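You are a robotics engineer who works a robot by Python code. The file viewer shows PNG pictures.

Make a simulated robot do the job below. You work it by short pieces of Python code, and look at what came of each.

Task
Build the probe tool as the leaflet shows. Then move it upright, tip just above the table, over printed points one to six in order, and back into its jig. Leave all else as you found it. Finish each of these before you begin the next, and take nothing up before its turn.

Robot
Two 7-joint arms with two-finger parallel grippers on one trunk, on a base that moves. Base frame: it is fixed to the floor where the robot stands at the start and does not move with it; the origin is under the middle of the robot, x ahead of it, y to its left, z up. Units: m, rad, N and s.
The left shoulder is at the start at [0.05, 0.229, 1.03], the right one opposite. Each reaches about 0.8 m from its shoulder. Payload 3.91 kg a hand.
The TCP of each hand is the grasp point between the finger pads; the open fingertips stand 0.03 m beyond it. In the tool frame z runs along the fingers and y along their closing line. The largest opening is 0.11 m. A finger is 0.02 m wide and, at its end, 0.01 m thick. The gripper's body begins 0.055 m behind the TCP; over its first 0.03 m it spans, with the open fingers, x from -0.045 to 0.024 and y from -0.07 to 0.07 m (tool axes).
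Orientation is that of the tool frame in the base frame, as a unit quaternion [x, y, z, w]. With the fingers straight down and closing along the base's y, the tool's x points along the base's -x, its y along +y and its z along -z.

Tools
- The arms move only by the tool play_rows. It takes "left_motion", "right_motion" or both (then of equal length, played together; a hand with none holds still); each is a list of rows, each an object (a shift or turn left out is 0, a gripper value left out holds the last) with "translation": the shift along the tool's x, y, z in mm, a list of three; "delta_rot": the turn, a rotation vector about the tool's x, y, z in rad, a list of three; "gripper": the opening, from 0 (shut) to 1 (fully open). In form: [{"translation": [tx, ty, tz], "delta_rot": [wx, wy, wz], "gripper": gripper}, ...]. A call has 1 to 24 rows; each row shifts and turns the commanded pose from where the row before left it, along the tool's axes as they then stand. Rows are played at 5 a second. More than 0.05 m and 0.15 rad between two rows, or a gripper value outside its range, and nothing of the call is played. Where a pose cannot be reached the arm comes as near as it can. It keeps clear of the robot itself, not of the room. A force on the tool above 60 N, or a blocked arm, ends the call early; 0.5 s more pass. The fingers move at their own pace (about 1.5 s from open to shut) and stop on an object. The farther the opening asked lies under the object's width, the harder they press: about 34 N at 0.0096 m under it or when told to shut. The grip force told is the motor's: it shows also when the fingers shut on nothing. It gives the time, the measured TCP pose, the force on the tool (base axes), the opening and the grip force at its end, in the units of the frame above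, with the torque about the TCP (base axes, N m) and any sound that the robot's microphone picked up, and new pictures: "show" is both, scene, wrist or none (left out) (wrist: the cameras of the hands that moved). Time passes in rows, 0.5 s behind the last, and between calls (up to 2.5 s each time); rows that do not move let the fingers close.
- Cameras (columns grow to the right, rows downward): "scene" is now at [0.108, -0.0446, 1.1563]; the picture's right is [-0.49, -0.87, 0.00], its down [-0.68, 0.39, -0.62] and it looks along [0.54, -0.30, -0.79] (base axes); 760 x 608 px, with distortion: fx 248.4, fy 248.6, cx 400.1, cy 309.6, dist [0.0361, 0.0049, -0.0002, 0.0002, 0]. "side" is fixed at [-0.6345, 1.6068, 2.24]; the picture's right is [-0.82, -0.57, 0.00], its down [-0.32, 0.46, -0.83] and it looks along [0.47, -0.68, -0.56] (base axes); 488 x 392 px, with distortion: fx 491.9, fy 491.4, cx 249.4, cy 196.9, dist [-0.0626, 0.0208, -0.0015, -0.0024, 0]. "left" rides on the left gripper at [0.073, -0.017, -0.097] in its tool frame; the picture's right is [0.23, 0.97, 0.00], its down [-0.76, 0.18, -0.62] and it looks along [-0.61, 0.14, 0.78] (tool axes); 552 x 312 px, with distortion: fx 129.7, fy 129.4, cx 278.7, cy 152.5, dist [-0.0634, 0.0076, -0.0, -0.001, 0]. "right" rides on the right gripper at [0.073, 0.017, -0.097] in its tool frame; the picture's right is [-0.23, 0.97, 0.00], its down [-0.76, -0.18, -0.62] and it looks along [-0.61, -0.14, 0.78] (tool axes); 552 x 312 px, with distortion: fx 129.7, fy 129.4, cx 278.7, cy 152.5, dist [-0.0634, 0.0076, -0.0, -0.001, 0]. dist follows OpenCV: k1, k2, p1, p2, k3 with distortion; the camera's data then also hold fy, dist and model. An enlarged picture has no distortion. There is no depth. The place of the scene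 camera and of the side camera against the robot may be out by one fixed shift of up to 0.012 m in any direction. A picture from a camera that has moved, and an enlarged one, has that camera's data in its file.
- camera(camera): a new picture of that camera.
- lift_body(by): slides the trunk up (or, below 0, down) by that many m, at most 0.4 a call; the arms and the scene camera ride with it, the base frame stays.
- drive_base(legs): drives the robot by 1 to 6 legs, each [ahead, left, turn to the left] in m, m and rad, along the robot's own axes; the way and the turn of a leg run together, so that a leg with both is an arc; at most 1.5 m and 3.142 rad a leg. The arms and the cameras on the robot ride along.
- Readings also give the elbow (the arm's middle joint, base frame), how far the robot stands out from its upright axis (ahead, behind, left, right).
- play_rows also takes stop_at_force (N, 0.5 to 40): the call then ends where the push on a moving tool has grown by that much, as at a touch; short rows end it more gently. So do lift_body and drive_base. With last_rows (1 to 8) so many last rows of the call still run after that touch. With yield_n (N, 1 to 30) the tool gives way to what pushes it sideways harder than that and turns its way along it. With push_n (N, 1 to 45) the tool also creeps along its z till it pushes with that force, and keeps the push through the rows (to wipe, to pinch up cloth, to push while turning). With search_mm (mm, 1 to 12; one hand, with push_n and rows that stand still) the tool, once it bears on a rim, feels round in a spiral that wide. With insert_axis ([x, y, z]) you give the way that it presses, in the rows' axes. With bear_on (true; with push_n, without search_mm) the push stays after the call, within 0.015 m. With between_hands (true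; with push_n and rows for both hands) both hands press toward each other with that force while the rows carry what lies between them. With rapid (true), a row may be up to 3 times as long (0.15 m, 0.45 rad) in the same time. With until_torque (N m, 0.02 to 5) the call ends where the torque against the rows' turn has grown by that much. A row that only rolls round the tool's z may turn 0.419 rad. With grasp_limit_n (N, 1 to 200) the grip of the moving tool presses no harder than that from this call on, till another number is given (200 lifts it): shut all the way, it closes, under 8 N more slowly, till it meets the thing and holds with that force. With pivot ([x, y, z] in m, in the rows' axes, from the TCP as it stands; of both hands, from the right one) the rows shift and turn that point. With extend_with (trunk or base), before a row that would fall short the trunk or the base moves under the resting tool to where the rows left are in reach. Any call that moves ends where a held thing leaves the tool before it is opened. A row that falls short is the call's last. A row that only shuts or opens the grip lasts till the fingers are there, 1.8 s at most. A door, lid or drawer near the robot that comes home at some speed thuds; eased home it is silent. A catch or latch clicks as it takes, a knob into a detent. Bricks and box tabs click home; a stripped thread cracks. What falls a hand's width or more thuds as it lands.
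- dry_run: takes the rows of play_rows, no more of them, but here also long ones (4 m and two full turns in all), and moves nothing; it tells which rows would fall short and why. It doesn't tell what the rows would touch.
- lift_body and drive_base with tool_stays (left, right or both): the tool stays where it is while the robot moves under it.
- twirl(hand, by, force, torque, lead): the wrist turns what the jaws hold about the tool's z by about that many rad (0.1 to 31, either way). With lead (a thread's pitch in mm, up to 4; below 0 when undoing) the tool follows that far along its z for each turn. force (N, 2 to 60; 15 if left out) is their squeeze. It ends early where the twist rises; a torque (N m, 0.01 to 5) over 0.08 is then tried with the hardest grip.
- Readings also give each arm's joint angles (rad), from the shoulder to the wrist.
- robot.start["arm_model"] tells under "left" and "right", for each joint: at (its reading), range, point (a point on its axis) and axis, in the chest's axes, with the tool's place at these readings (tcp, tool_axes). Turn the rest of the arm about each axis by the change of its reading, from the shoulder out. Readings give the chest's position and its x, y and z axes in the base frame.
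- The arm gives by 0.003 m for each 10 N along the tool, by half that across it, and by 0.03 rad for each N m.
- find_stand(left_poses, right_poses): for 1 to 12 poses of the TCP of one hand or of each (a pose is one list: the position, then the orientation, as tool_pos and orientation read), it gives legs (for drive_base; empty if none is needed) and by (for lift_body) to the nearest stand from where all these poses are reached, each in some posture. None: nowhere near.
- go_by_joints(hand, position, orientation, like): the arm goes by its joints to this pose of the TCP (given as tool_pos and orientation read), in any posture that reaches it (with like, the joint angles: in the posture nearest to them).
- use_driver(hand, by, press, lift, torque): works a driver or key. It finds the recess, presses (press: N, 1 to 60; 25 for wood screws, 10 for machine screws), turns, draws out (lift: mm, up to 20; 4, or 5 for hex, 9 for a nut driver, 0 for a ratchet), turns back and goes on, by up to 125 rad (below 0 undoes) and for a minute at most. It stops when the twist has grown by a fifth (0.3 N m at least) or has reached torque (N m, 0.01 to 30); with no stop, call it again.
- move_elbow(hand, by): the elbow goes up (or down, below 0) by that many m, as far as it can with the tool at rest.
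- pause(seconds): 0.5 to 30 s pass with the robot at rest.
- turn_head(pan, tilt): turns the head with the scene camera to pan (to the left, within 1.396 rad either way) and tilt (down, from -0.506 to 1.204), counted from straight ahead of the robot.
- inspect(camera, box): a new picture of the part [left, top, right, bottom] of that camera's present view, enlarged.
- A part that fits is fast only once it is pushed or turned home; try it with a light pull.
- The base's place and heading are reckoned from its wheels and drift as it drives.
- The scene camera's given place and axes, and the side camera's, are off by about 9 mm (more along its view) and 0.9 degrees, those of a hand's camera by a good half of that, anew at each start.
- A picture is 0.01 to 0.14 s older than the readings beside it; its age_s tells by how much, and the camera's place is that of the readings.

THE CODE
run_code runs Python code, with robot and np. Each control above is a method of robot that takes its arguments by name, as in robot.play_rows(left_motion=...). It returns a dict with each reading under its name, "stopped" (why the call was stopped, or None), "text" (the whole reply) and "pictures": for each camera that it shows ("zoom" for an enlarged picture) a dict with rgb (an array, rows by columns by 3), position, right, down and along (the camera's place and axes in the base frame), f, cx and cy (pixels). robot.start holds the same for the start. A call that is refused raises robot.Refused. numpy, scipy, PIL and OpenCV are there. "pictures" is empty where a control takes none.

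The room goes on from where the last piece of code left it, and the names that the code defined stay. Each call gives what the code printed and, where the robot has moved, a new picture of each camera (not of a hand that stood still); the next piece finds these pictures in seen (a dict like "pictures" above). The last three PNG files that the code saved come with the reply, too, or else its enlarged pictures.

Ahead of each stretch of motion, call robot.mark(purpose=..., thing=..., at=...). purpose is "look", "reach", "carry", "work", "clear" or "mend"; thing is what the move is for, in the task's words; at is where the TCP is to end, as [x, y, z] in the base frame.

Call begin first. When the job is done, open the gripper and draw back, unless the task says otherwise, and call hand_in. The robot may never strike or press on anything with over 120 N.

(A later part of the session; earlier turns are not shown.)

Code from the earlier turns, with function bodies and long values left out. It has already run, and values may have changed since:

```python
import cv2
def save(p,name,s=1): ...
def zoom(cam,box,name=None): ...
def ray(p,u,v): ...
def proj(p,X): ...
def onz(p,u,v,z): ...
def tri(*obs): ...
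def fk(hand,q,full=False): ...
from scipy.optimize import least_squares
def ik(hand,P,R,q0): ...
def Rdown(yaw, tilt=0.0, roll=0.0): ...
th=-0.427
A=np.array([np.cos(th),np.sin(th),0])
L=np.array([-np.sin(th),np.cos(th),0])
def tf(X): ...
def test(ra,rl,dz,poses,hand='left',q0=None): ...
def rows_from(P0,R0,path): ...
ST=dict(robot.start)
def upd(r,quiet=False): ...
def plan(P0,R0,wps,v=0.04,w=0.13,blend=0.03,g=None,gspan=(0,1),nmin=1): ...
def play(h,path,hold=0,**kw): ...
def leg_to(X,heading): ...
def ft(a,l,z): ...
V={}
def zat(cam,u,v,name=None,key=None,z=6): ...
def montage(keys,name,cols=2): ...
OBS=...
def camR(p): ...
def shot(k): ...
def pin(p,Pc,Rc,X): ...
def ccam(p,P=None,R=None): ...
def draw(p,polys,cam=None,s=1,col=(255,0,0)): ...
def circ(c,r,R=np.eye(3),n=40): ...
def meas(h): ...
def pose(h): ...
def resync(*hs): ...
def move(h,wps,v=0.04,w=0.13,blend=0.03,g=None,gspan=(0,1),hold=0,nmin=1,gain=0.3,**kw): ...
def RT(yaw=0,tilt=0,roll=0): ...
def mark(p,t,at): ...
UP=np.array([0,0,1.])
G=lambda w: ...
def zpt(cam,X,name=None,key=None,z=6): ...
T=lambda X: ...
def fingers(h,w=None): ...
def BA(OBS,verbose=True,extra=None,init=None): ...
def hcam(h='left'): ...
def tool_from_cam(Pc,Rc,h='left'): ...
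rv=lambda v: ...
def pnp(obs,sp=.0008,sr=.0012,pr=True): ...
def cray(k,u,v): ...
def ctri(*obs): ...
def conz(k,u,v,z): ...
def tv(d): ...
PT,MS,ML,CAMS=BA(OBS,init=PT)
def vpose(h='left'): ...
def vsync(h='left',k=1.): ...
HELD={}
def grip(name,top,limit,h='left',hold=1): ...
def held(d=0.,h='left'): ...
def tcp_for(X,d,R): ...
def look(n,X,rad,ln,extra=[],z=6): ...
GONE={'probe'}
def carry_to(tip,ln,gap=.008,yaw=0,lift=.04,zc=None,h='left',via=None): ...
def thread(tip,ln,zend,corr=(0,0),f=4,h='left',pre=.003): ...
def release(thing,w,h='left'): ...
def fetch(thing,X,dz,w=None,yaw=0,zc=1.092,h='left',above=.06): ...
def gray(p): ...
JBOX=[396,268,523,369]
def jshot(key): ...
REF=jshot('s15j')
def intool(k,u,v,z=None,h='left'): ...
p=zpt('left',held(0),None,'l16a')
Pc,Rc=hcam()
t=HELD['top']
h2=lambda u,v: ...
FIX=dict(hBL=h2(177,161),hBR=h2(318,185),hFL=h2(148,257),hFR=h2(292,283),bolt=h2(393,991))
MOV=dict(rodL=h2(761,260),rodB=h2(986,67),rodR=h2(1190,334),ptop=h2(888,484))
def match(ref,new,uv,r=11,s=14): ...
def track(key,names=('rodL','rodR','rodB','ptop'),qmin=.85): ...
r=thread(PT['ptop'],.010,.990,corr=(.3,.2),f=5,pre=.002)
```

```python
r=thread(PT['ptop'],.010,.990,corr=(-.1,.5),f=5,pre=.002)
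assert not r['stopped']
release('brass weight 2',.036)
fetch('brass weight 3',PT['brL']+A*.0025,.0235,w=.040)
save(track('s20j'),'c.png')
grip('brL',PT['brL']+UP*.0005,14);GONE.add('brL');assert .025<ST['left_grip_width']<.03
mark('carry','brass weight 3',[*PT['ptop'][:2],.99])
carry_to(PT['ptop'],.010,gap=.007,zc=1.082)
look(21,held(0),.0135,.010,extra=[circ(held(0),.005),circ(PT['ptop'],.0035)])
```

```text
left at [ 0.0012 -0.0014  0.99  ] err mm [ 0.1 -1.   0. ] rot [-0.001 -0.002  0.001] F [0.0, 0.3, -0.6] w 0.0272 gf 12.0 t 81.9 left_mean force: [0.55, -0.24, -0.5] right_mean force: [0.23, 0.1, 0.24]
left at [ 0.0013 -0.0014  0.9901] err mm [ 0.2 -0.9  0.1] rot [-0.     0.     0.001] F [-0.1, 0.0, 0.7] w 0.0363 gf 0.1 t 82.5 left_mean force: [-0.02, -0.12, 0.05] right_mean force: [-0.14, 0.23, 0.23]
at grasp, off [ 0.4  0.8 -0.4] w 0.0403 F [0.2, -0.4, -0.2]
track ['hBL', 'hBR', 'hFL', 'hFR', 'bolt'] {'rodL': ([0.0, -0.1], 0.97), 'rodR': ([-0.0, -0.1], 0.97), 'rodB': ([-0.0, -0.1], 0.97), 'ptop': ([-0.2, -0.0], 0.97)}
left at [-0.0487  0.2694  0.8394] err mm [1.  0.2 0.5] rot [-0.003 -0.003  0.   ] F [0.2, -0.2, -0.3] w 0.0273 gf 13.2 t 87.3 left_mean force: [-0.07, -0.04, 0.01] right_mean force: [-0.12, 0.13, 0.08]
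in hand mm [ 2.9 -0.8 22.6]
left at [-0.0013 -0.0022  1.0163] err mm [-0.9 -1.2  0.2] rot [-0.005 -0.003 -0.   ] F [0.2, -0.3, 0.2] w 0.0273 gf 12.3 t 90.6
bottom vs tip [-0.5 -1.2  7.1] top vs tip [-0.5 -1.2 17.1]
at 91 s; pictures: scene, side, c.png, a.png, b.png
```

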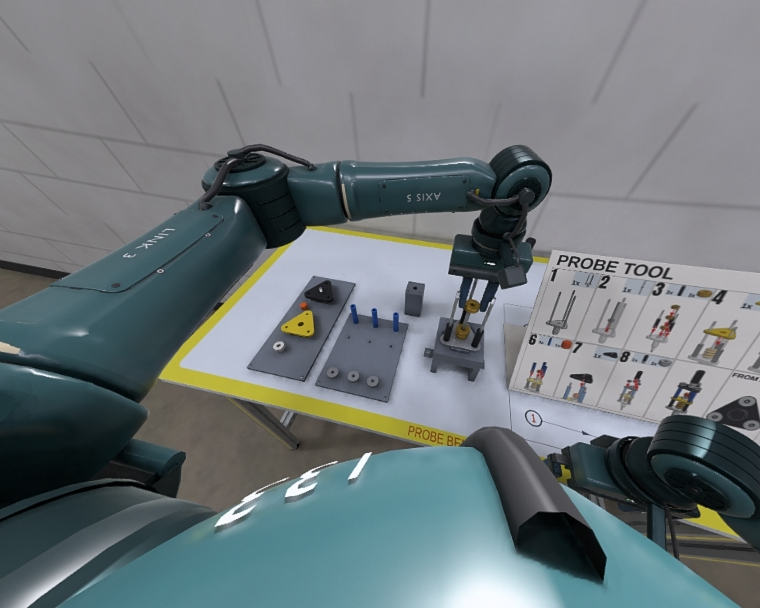

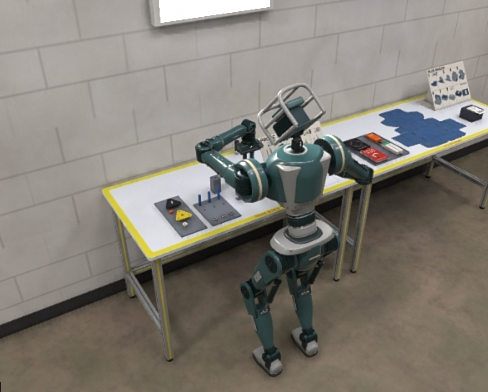

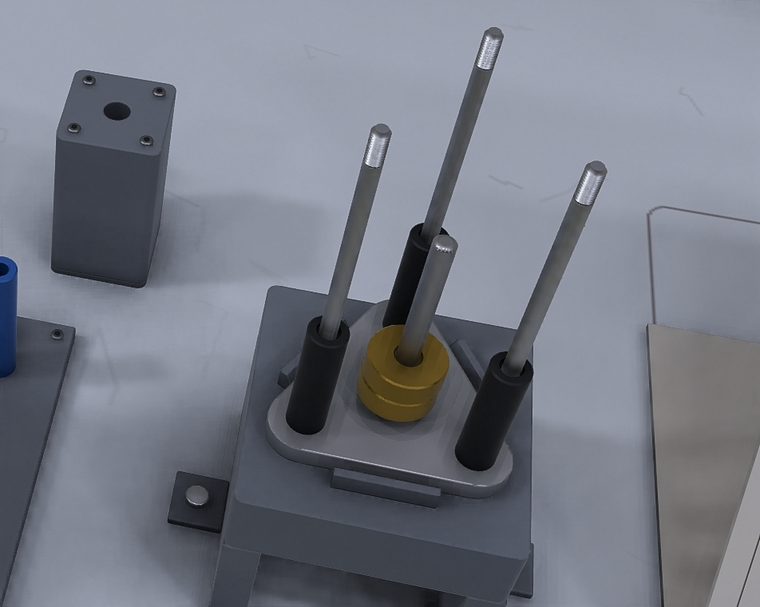

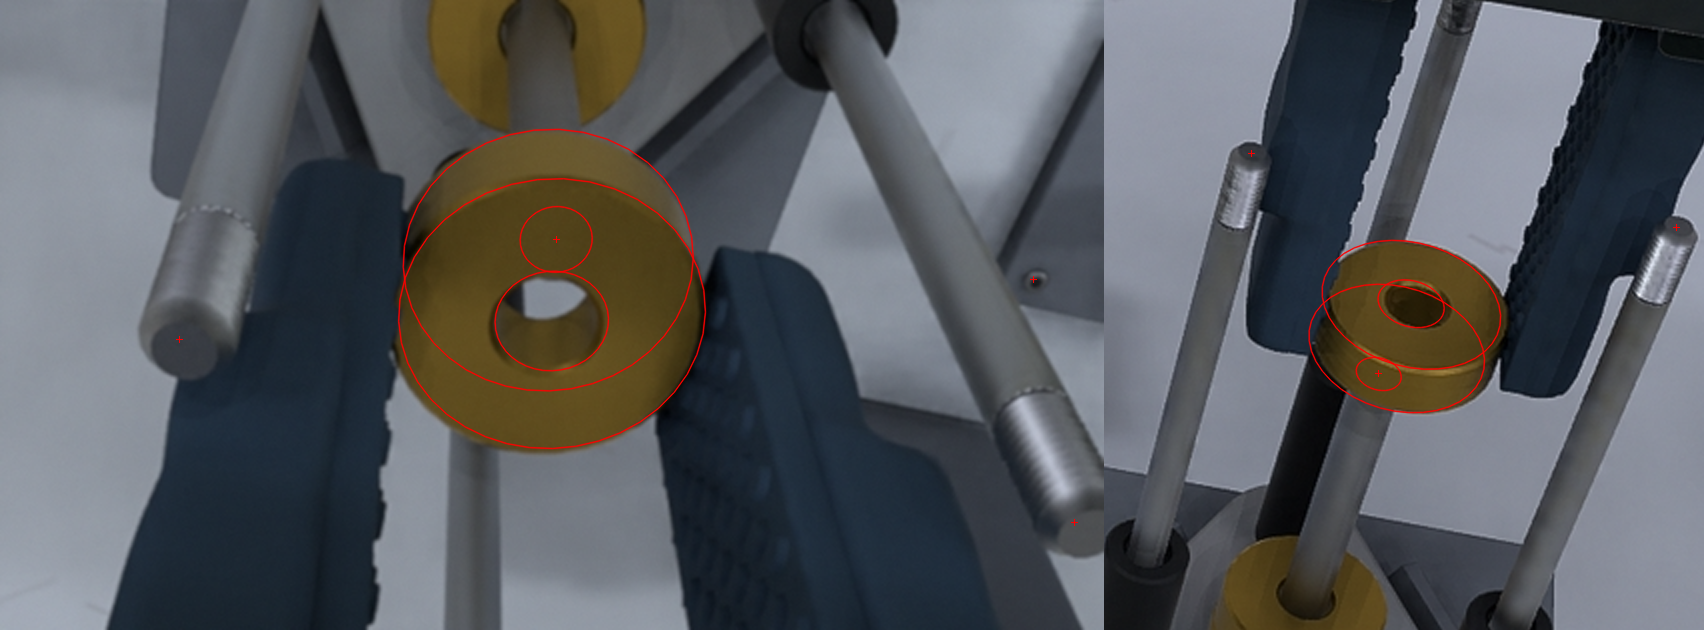

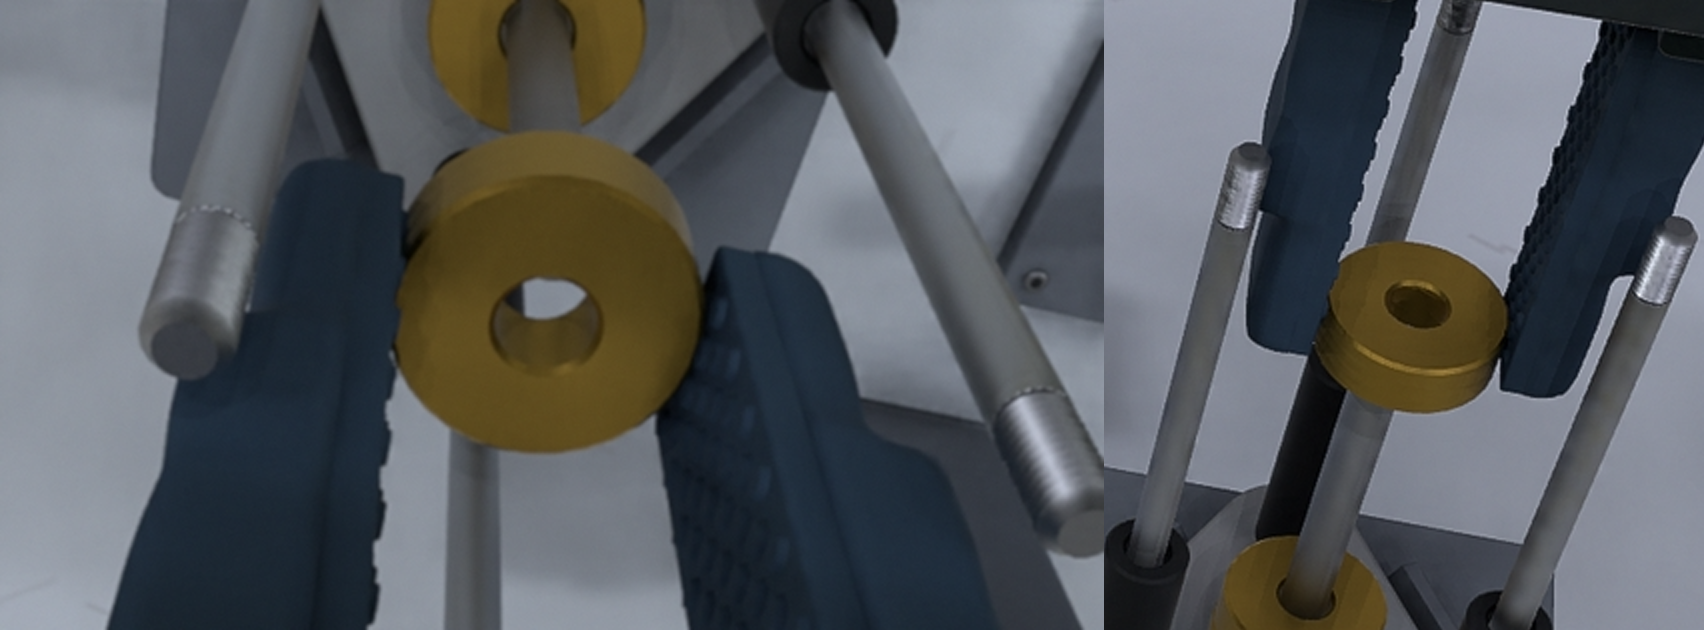

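```python
def triplate(c,yaw,rc,z=None,R0=.034):
    pts=[]
    for k in range(3):
        a0=yaw+k*2*np.pi/3;cc=np.array([np.cos(a0),np.sin(a0),0])*R0
        for t in np.linspace(-np.pi/3,np.pi/3,10): pts.append(cc+rc*np.array([np.cos(a0+t),np.sin(a0+t),0]))
    return np.array(pts+[pts[0]])+c
def triyaw(B,Lp,F):
    c=(B+Lp+F)/3;an=[np.arctan2(*(X-c)[[1,0]])-k*2*np.pi/3 for k,X in enumerate((B,Lp,F))]
    return c,np.angle(np.exp(1j*np.array(an)).sum())
yc,yy=triyaw(PT['yB'],PT['yL'],PT['yF']);kc,ky=triyaw(PT['kB'],PT['kL'],PT['kF']);rc_,ry=triyaw(PT['rodB'],PT['rodL'],PT['rodR'])
print(np.degrees([yy-th,ky-th,ry-th]),tv(yc-PT['yC']),tf(yc),tf(kc))
p=zpt('scene',(yc+kc)/2-A*.03,None,'s22u')
polys=[triplate(yc,yy,.013),triplate(yc-UP*.008,yy,.013),triplate(kc,ky,.013),triplate(kc-UP*.010,ky,.013),circ(PT['white'],.012),circ(PT['white']-UP*.009,.012),circ(PT['orange'],.009),circ(PT['orange']*[1,1,0]+UP*.806,.009)]
save(draw(p,polys,s=2),'a.png');save(draw(V['l3u'],polys,cam=CAMS['l3u'],s=2),'b.png');save(draw(V['s0a'],polys,cam=CAMS['s0a'],s=2)[250:950,150:900],'c.png')
test(-.452,.03,.15,dict(yel=(-.005,.388,.845,1.57),black=(.117,.388,.845,1.57),jig=(.005,0,1.07,1.57),jig2=(.005,0,.986,1.57),white=(-.083,.408,.84,0),orange=(.054,.417,.84,0)),q0=np.array(ST['left_joint angles']))
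```

```text
[ 0.3287 -0.4475 -0.4228] [ 0.1 -0.  -0.1] [-0.0127  0.3879  0.8265] [0.1083 0.3888 0.8284]
  yel      ep 0.0000 er 0.000 margin 0.75 [ 1.26  1.11 -1.63  1.66 -1.74  1.25 -0.99] elb [ 0.2   0.5  -0.05]
  black    ep 0.0000 er 0.000 margin 0.70 [ 1.3   0.73 -1.57  1.   -1.64  1.31 -1.29] elb [ 0.29  0.42 -0.07]
  jig      ep 0.0000 er 0.000 margin 0.33 [ 1.71  0.14 -1.5   1.42 -1.44  1.68 -0.28] elb [0.36 0.25 0.05]
  jig2     ep 0.0000 er 0.000 margin 0.46 [ 1.58  0.15 -1.6   1.45 -1.56  1.55 -0.26] elb [0.36 0.25 0.  ]
  white    ep 0.0000 er 0.000 margin 0.51 [ 1.41  1.33 -1.89  1.92 -1.78  1.14 -2.5 ] elb [ 0.14  0.53 -0.02]
  orange   ep 0.0000 er 0.000 margin 0.24 [ 1.39  0.96 -1.79  1.33 -1.58  1.19 -2.76] elb [ 0.24  0.47 -0.04]
at 91 s; pictures: a.png, b.png, c.png
```

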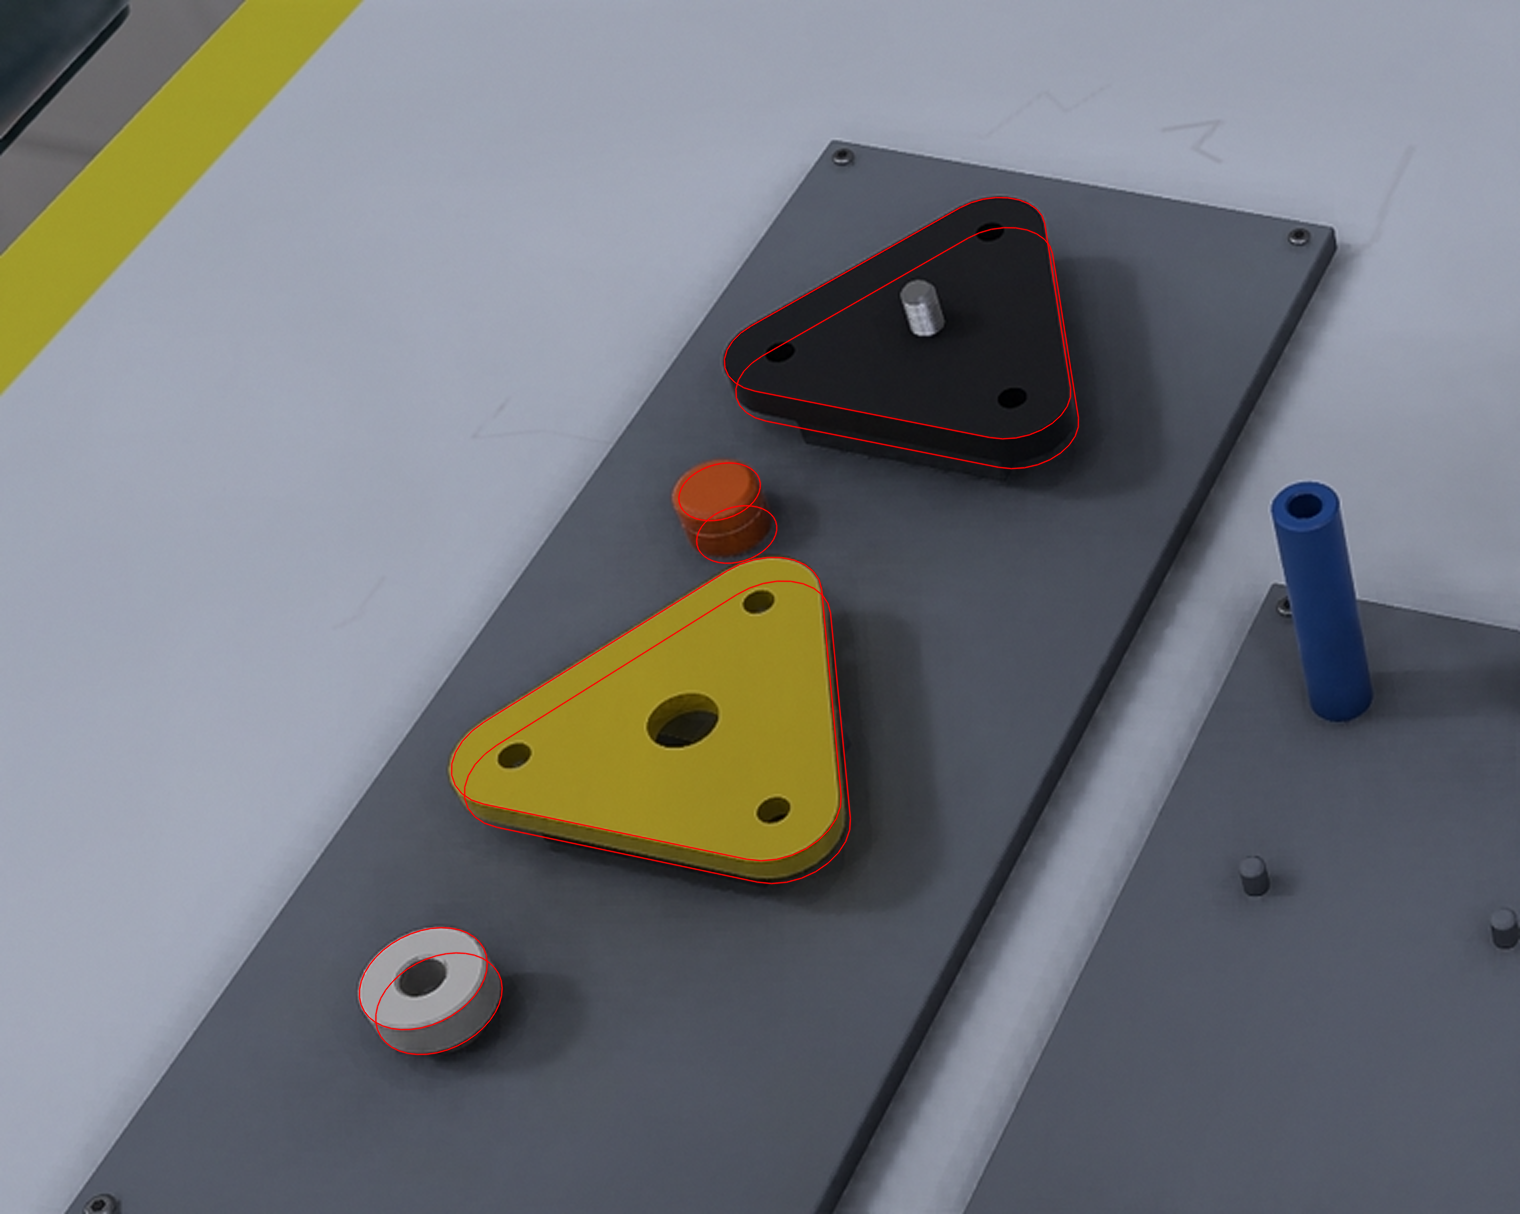

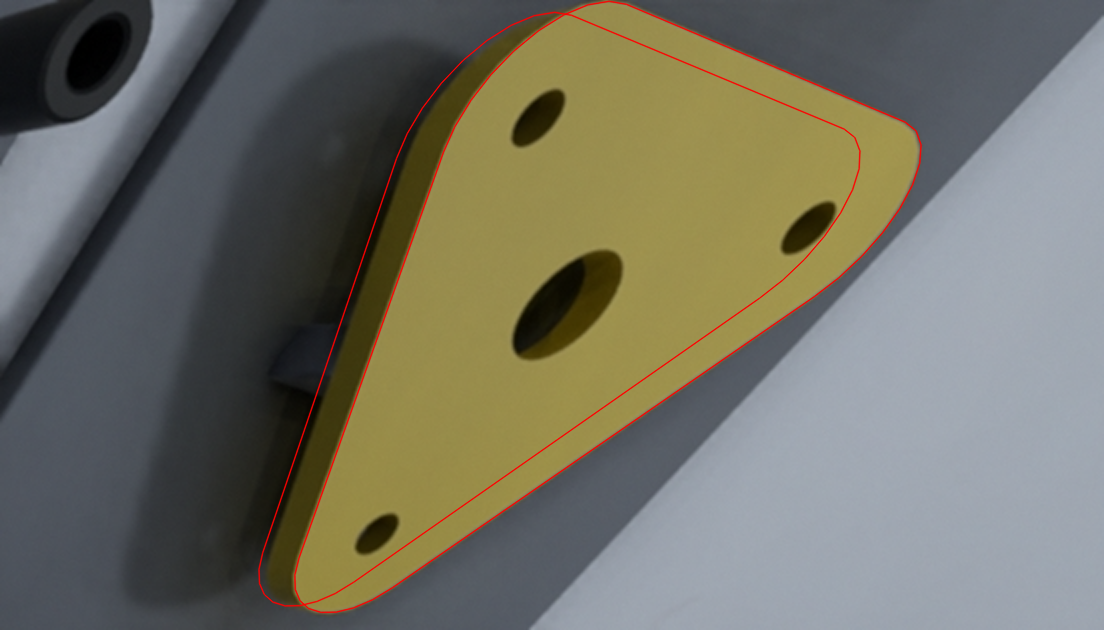

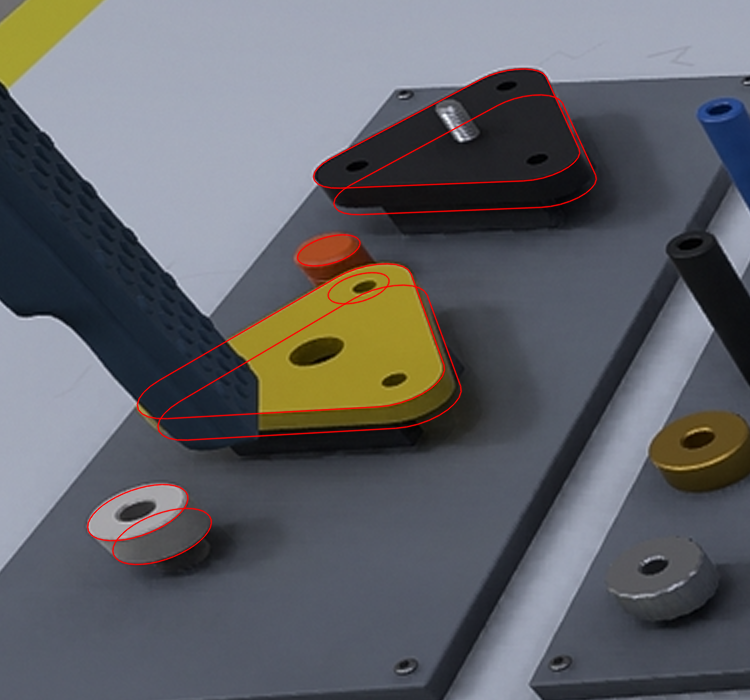

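```python
r=thread(PT['ptop'],.010,.990,corr=(.3,.5),f=5,pre=.002)
assert not r['stopped']
release('brass weight 3',.036)
fetch('yellow plate',yc+A*.0085,.0235,w=.096,yaw=90)
save(track('s23j'),'c.png')
p=zpt('left',yc,None,'l23a',z=3.5);save(draw(p,[triplate(yc,yy,.013)]+fingers('left'),s=2),'a.png')
```

```text
left at [0.0008 0.0002 0.9903] err mm [0.9 0.7 0.3] rot [ 0.001 -0.    -0.   ] F [0.0, -0.1, -0.6] w 0.0273 gf 12.9 t 92.3 left_mean force: [0.17, -0.34, -0.07] right_mean force: [-0.27, 0.11, 0.07]
left at [0.0007 0.0002 0.9903] err mm [0.8 0.6 0.3] rot [-0.002 -0.002 -0.   ] F [0.1, 0.4, 0.5] w 0.036 gf 0.1 t 92.9 left_mean force: [-0.16, -0.38, -0.03] right_mean force: [-0.06, 0.16, 0.02]
at grasp, off [-0.3  0.9  1.4] w 0.0959 F [-0.1, -0.1, 0.7]
track ['hBL', 'hBR', 'hFL', 'hFR', 'bolt'] {'rodL': ([-0.0, 0.1], 0.93), 'rodR': ([-0.0, 0.1], 0.95), 'rodB': ([-0.1, 0.1], 0.93), 'ptop': ([0.1, 0.1], 0.96)}
at 97 s; pictures: scene, left, side, c.png, a.png
```

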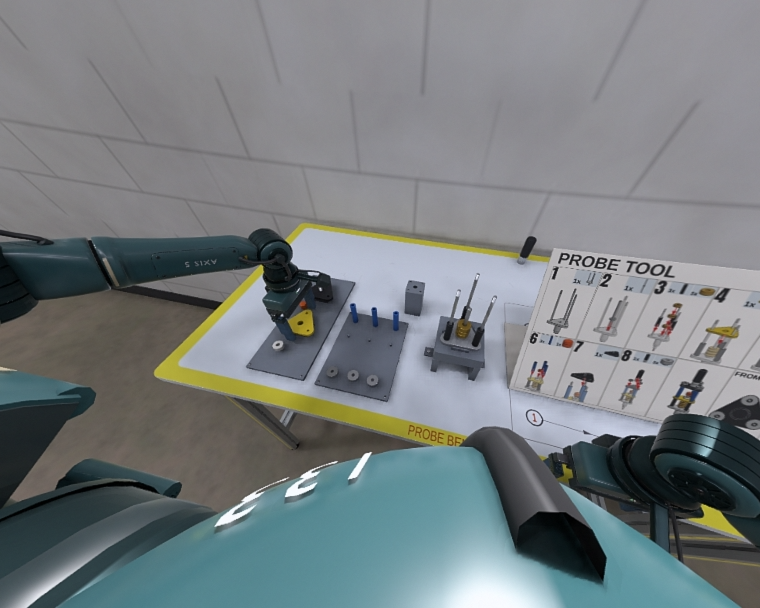

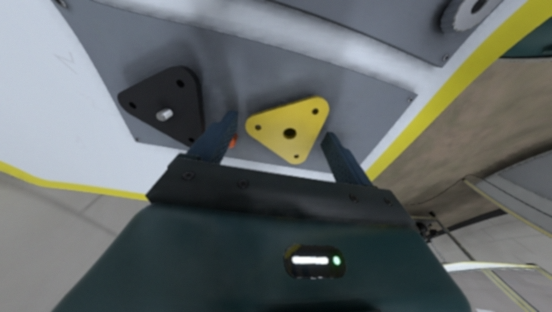

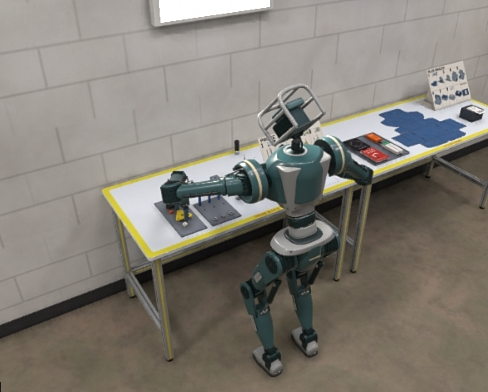

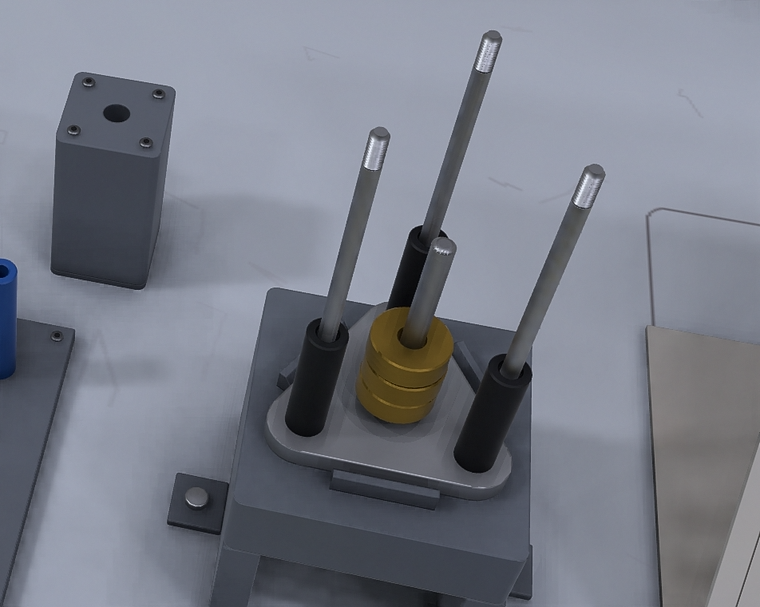

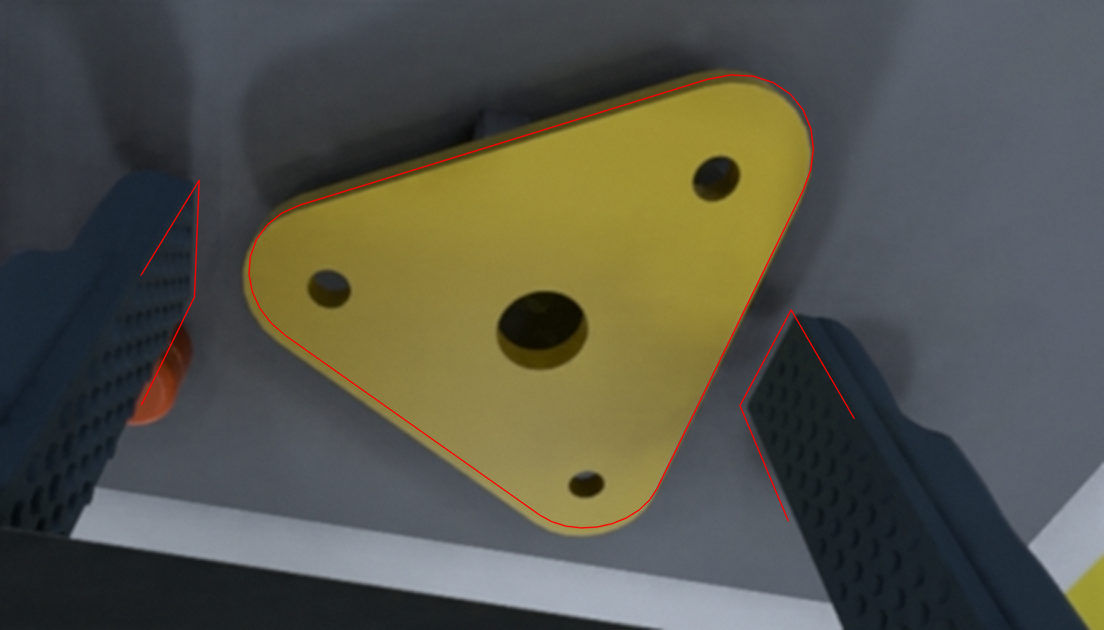

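```python
zpt('left',kc,None,'l23b',z=4);zat('left',425,65,None,'l23c',z=3);zat('left',95,50,None,'l23d',z=3);zpt('left',yc,None,'l23e',z=6)
montage([draw(V[k],[[PT[n]] for n in PT if n not in GONE],s=1.5) for k in('l23b','l23c','l23d','l23e')],'a.png')
```

```text
at 97 s; pictures: a.png
```

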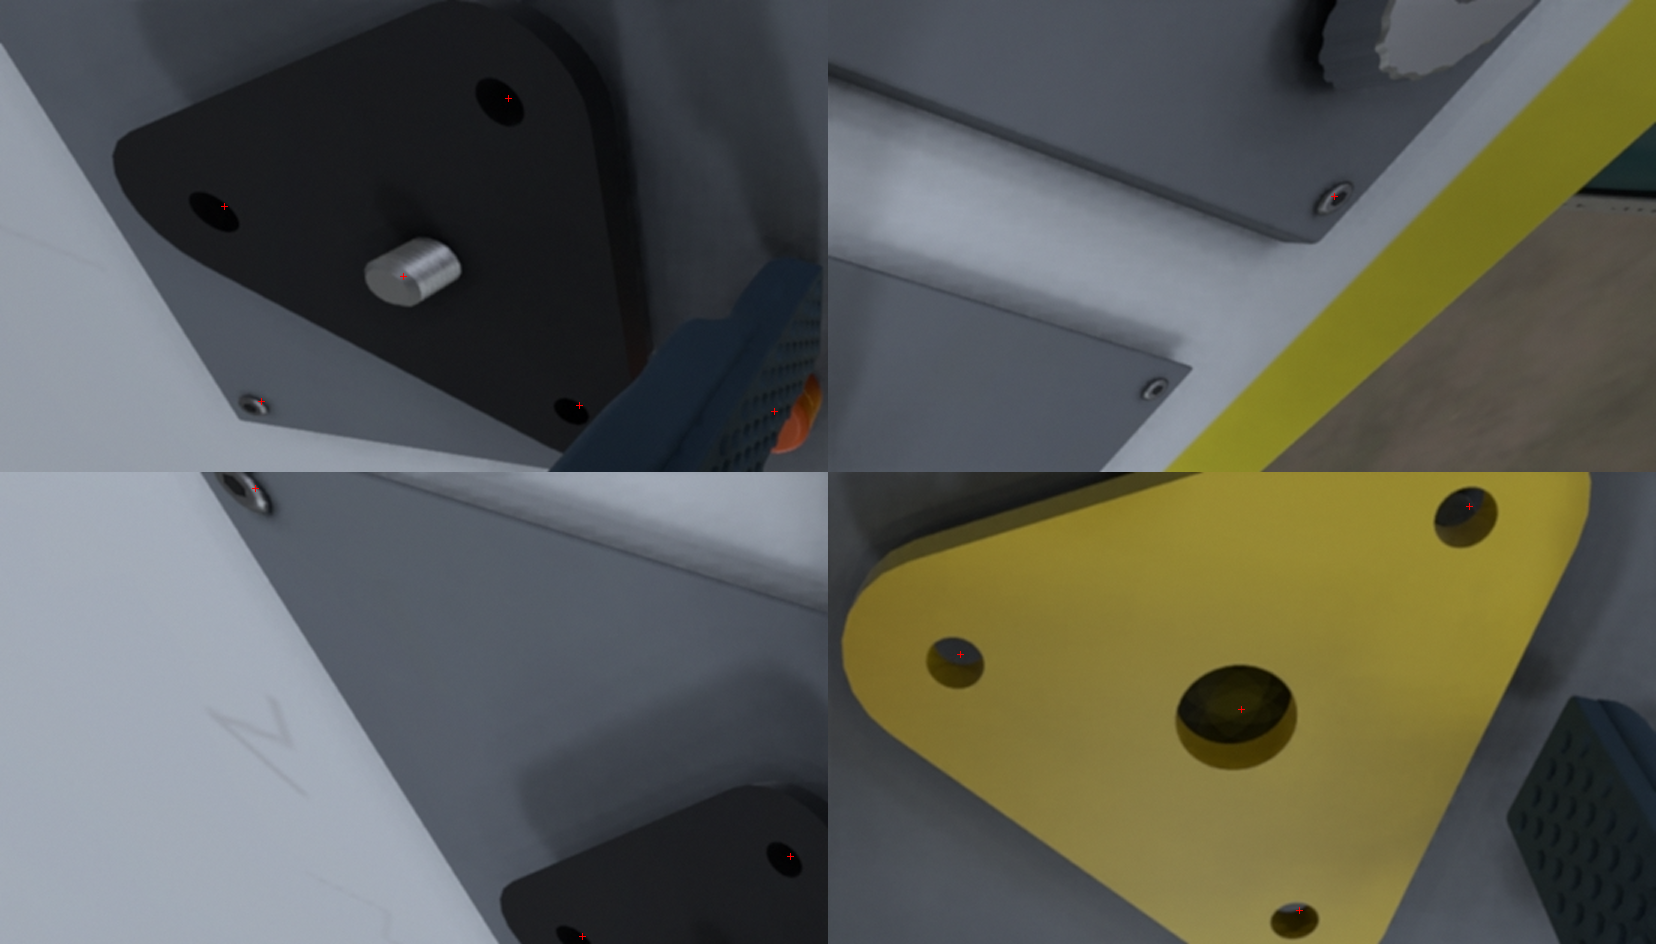

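```python
h15=lambda u,v:((u+.5)/1.5-.5,(v+.5)/1.5-.5)
OBS.update({'l23b':dict(kF=h15(500,102),kB=h15(214,212),kL=h15(572,411),stud=h15(391,283),t1BL=h15(253,405)),'l23c':dict(t2FL=h15(508,198)),'l23d':dict(t1BR=h15(237,15)),
'l23e':dict(yB=h15(127,190),yF=h15(638,45),yL=h15(467,448),yC=h15(408,246)),'l13a':dict(brR=h2(551,336))})
PTold=dict(PT)
P2,MS,ML,C2=BA(OBS,init=PT)
for n in('hole','hFR','bolt','blueM','brR','yC','kF','white','orange','nutM','t2BR'): print(n,tf(P2[n]),tv(P2[n]-PTold[n]))
```

```text
cost 85.0310689689702 n 571
scene [-0.0087 -0.0046 -0.0113  0.0062  0.0151 -0.005 ] 
left [-0.0053  0.0024  0.0035 -0.0108  0.0049  0.0002] 
base [ 0.0011  0.0045 -0.0147] finger [-0.0002  0.0011  0.    ]
l0 [ 0.2 -0.2 -0.4 -0.   0.3 -0.5]
l1 [-0.5 -0.3  0.5 -0.2  0.4  0.3]
l13 [-0.4  0.1 -0.3  0.   0.2  0. ]
l2 [ 0.4  0.7  0.2  0.7 -0.9  0.1]
l23 [-0.2 -0.3 -0.6 -0.1  0.   0.3]
l3 [ 0.1 -0.2  0.1  0.2 -0.3 -0.1]
l5 [ 0.3  0.3  0.4 -0.6 -0.  -0.1]
s0 [0.3 0.1 0.  0.4 0.1 0.1]
s1 [-0.   0.4  0.2 -0.5  0.5  0.4]
s2 [ 0.3 -0.2 -0.3 -0.2  0.  -0.2]
s3 [-0.  -0.2 -0.1  0.2 -0.3 -0.4]
s5 [-0.3 -0.1  0.2  0.2 -0.3  0.1]
s1c {'rodB': array([-0.5, -1.9])}
l0 {'rodR': array([1.9, 0.2])}
l2f1f [-0.6  0.9 -0.6  3. ]
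l2f2f [-0.5 -0.2 -1.6  0.7]
l3pf [-0.7  1.1  0.2 -1.2  0.  -3.8]
sf0 [-1.   0.3]
sf1 [-0.6 -0.1]
sf2 [-1.2  0.1]
sf3 [-0.7 -0.8]
hole [-0.0019 -0.0013  0.8925] [0.1 0.5 0.6]
hFR [0.1129 0.1083 0.8856] [0.  0.3 0.8]
bolt [-0.0022  0.0605  0.8063] [0.3 0.5 0.7]
blueM [0.0415 0.2083 0.8705] [0.2 0.2 0.8]
brR [-0.0557  0.1489  0.8166] [0.4 0.4 0.8]
yC [-0.0123  0.3879  0.8276] [ 0.6 -0.   1. ]
kF [0.0912 0.3594 0.8295] [ 0.1 -0.2  1.1]
white [-0.0822  0.4078  0.825 ] [ 0.6 -0.   1. ]
orange [0.0541 0.4165 0.8217] [ 0.4 -0.1  1.1]
nutM [-0.1119  0.2118  0.8206] [0.5 0.3 0.8]
t2BR [0.0637 0.1331 0.8081] [0.2 0.3 0.9]
at 97 s; pictures: none, as the robot has not moved
```

```python
dh=P2['hole']-PTold['hole']
for n in PT: PT[n]=PT[n]+dh if n in('rodL','rodR','rodB','ptop') else P2[n]
CAMS.update(C2);hole=PT['hole']
yc,yy=triyaw(PT['yB'],PT['yL'],PT['yF']);kc,ky=triyaw(PT['kB'],PT['kL'],PT['kF'])
track('s24j')
def rim(k,uv,r0,lo=.55,hi=1.5,n=48,sign=1,show=None):
    """ellipse through the strongest outward edges round uv"""
    g=cv2.GaussianBlur(gray(V[k]),(0,0),.8);c=np.array(uv,float)
    from scipy.ndimage import map_coordinates
    for it in range(3):
        pts=[]
        for t in np.linspace(0,2*np.pi,n,endpoint=False):
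            rr=np.arange(r0*lo,r0*hi,.25);d=np.array([np.cos(t),np.sin(t)]);xy=c+rr[:,None]*d
            pr=map_coordinates(g,[xy[:,1],xy[:,0]],order=1,mode='nearest');gr=np.gradient(pr)*sign if sign else np.abs(np.gradient(pr))
            pts.append(xy[np.argmax(gr)])
        pts=np.array(pts,np.float32);keep=np.ones(len(pts),bool)
        for j in range(4):
            (cx,cy),(a,b),an=cv2.fitEllipse(pts[keep]);t=np.radians(an);q=(pts-[cx,cy])@np.array([[np.cos(t),-np.sin(t)],[np.sin(t),np.cos(t)]])
            e=np.abs(np.hypot(q[:,0]/(a/2),q[:,1]/(b/2))-1)*r0;keep=e<max(np.percentile(e,70),.5)
        c=np.array([cx,cy])
    return c,(round(a,1),round(b,1))
def plate_in_hand(k,z0,rh=.0035,tiltsd=.004):
    Pc,Rc=hcam();p=V[k]
    def model(x):
        an=-np.pi/2+x[3]-np.arange(3)*2*np.pi/3
        return x[:3]+(np.c_[np.cos(an),np.sin(an),0*an]*.034)@rv([x[4],x[5],0]).T
    x0=np.array([0,.0085,z0,0,0,0]);obs=[]
    for X in model(x0):
        uv=pin(p,Pc,Rc,X)[0];r0=rh*p['f']/((X-Pc)@Rc[:,2]);c,ab=rim(k,uv,r0);obs.append(c);print('  hole',uv.round(1),c.round(1),ab)
    f=lambda x:np.r_[((pin(p,Pc,Rc,model(x))-obs)/.3).ravel(),(x[2]-z0)/.001,x[4:]/tiltsd]
    s=least_squares(f,x0,x_scale=.001);print('  plate in hand',(s.x*1000).round(1),'res',s.fun.round(1))
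    return s.x,model(s.x)
grip('yellow',yc,22);GONE|={'yB','yL','yF','yC'};assert .07<ST['left_grip_width']<.08
p=zpt('left',yc,None,'l25a',z=4.5)
x,HO=plate_in_hand('l25a',HELD['top'][2]);save(draw(p,[circ(X,.0035) for X in HO],cam=hcam(),s=2),'a.png')
```

```text
track ['hBL', 'hBR', 'hFL', 'hFR', 'bolt'] {'rodL': ([-0.3, -0.2], 0.93), 'rodR': ([-0.4, 0.0], 0.95), 'rodB': ([-0.4, -0.1], 0.93), 'ptop': ([-0.2, -0.1], 0.96)}
left at [-0.0047  0.3891  0.853 ] err mm [-0.1  0.3  1.6] rot [ 0.002  0.001 -0.001] F [-0.2, 0.6, 0.0] w 0.0759 gf 19.7 t 98.7 left_mean force: [-0.16, -0.02, 0.4] right_mean force: [0.14, -0.05, -0.21]
in hand mm [ 0.7  7.9 24.3]
  hole [135.5 130.5] [135.8 128.9] (24.6, 28.4)
  hole [301.3 258.3] [302.  255.8] (17.0, 23.0)
  hole [386.8  60.5] [387.4  57.5] (27.1, 32.8)
  plate in hand [ 0.5  8.5 24.5 -3.7  3.   2.9] res [ 0.1 -0.5  0.4  0.6 -0.4  0.   0.2  0.7  0.7]
at 99 s; pictures: scene, left, side, a.png
```

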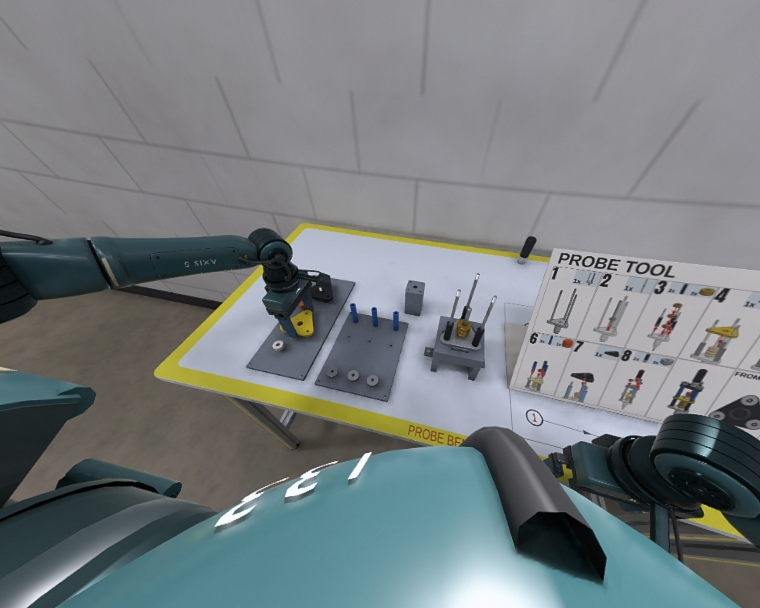

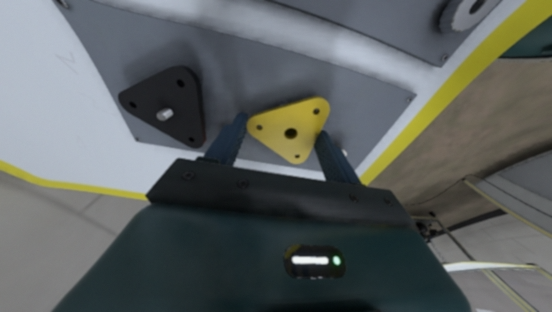

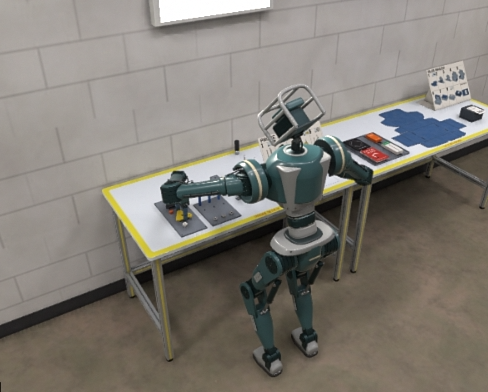

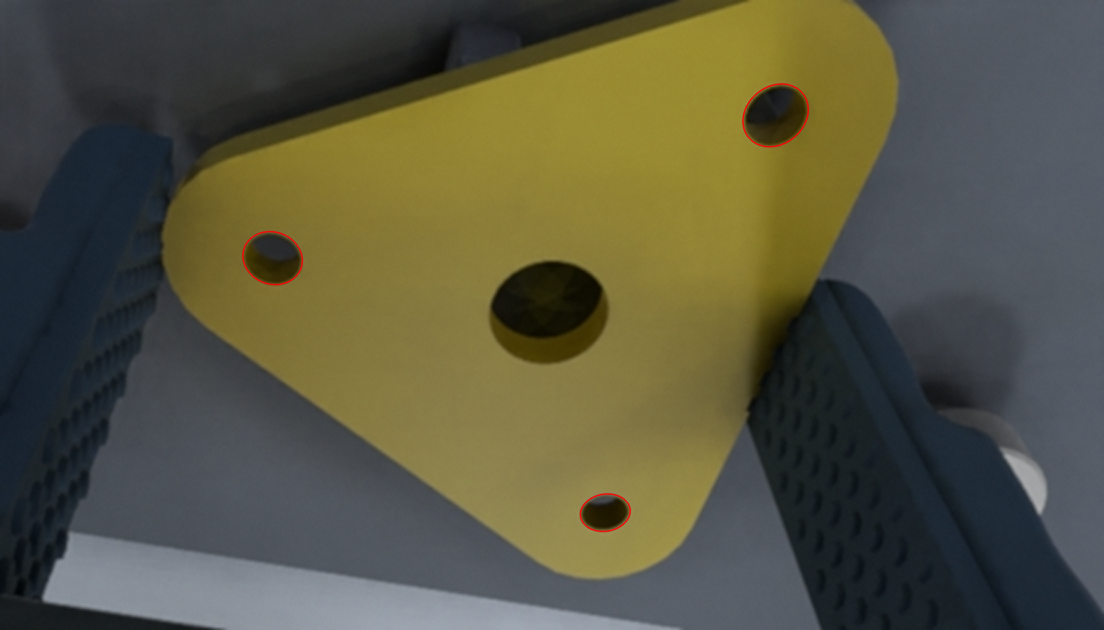

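```python
RODS=['rodB','rodL','rodR']
def plate_pose(HO,ztop):
    T=np.array([PT[n] for n in RODS]);T[:,2]=ztop;R0=RT(90);W=HO@R0.T
    a=W-W.mean(0);b=T-T.mean(0);d=np.arctan2((a[:,0]*b[:,1]-a[:,1]*b[:,0]).sum(),(a[:,:2]*b[:,:2]).sum())
    R=rv([0,0,d])@R0;return T.mean(0)-R@HO.mean(0),R,90+np.degrees(d)
ztip=np.mean([PT[n][2] for n in RODS])
T,Rt,yw=plate_pose(HO,ztip+.006+.006);print(tf(T),yw)
mark('carry','yellow plate',[T[0],T[1],.987])
P,R=pose('left')
r=move('left',[(P+UP*.045,None),(T+L*.12+UP*.008,Rt),(T+UP*.004,None),(T,None)],blend=.025,hold=1,gain=0);vsync(k=.8)
def plook(n,thick):
    P,R=pose('left');W=HO@R.T+P
    for X,nm in zip(W,RODS): print(nm,tv(X-PT[nm]))
    polys=[circ(X,.0033) for X in W]+[circ(X-UP*thick,.0033) for X in W]+[circ(PT[k],.002) for k in RODS]
    pl=zpt('left',W.mean(0)-UP*.01,None,f'l{n}a',z=4);ps=zpt('scene',W.mean(0)-UP*.01,None,f's{n}a')
    save(draw(pl,polys,s=3),'a.png');save(draw(ps,polys,s=3)[450:1350,500:1800],'b.png');save(draw(pl,[],s=3),'c.png')
plook(26,.006)
```

```text
[ 0.0066 -0.0003  1.0693] 89.29091258285801
left at [0.0068 0.0008 1.0693] err mm [0.2 1.1 0. ] rot [0.    0.    0.002] F [0.7, -0.4, -0.5] w 0.0759 gf 19.7 t 102.3
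rodB [ 0.5  0.5 12. ]
rodL [-0.   0.7 12. ]
rodR [ 0.2  0.4 11.9]
at 102 s; pictures: scene, left, side, a.png, b.png, c.png
```

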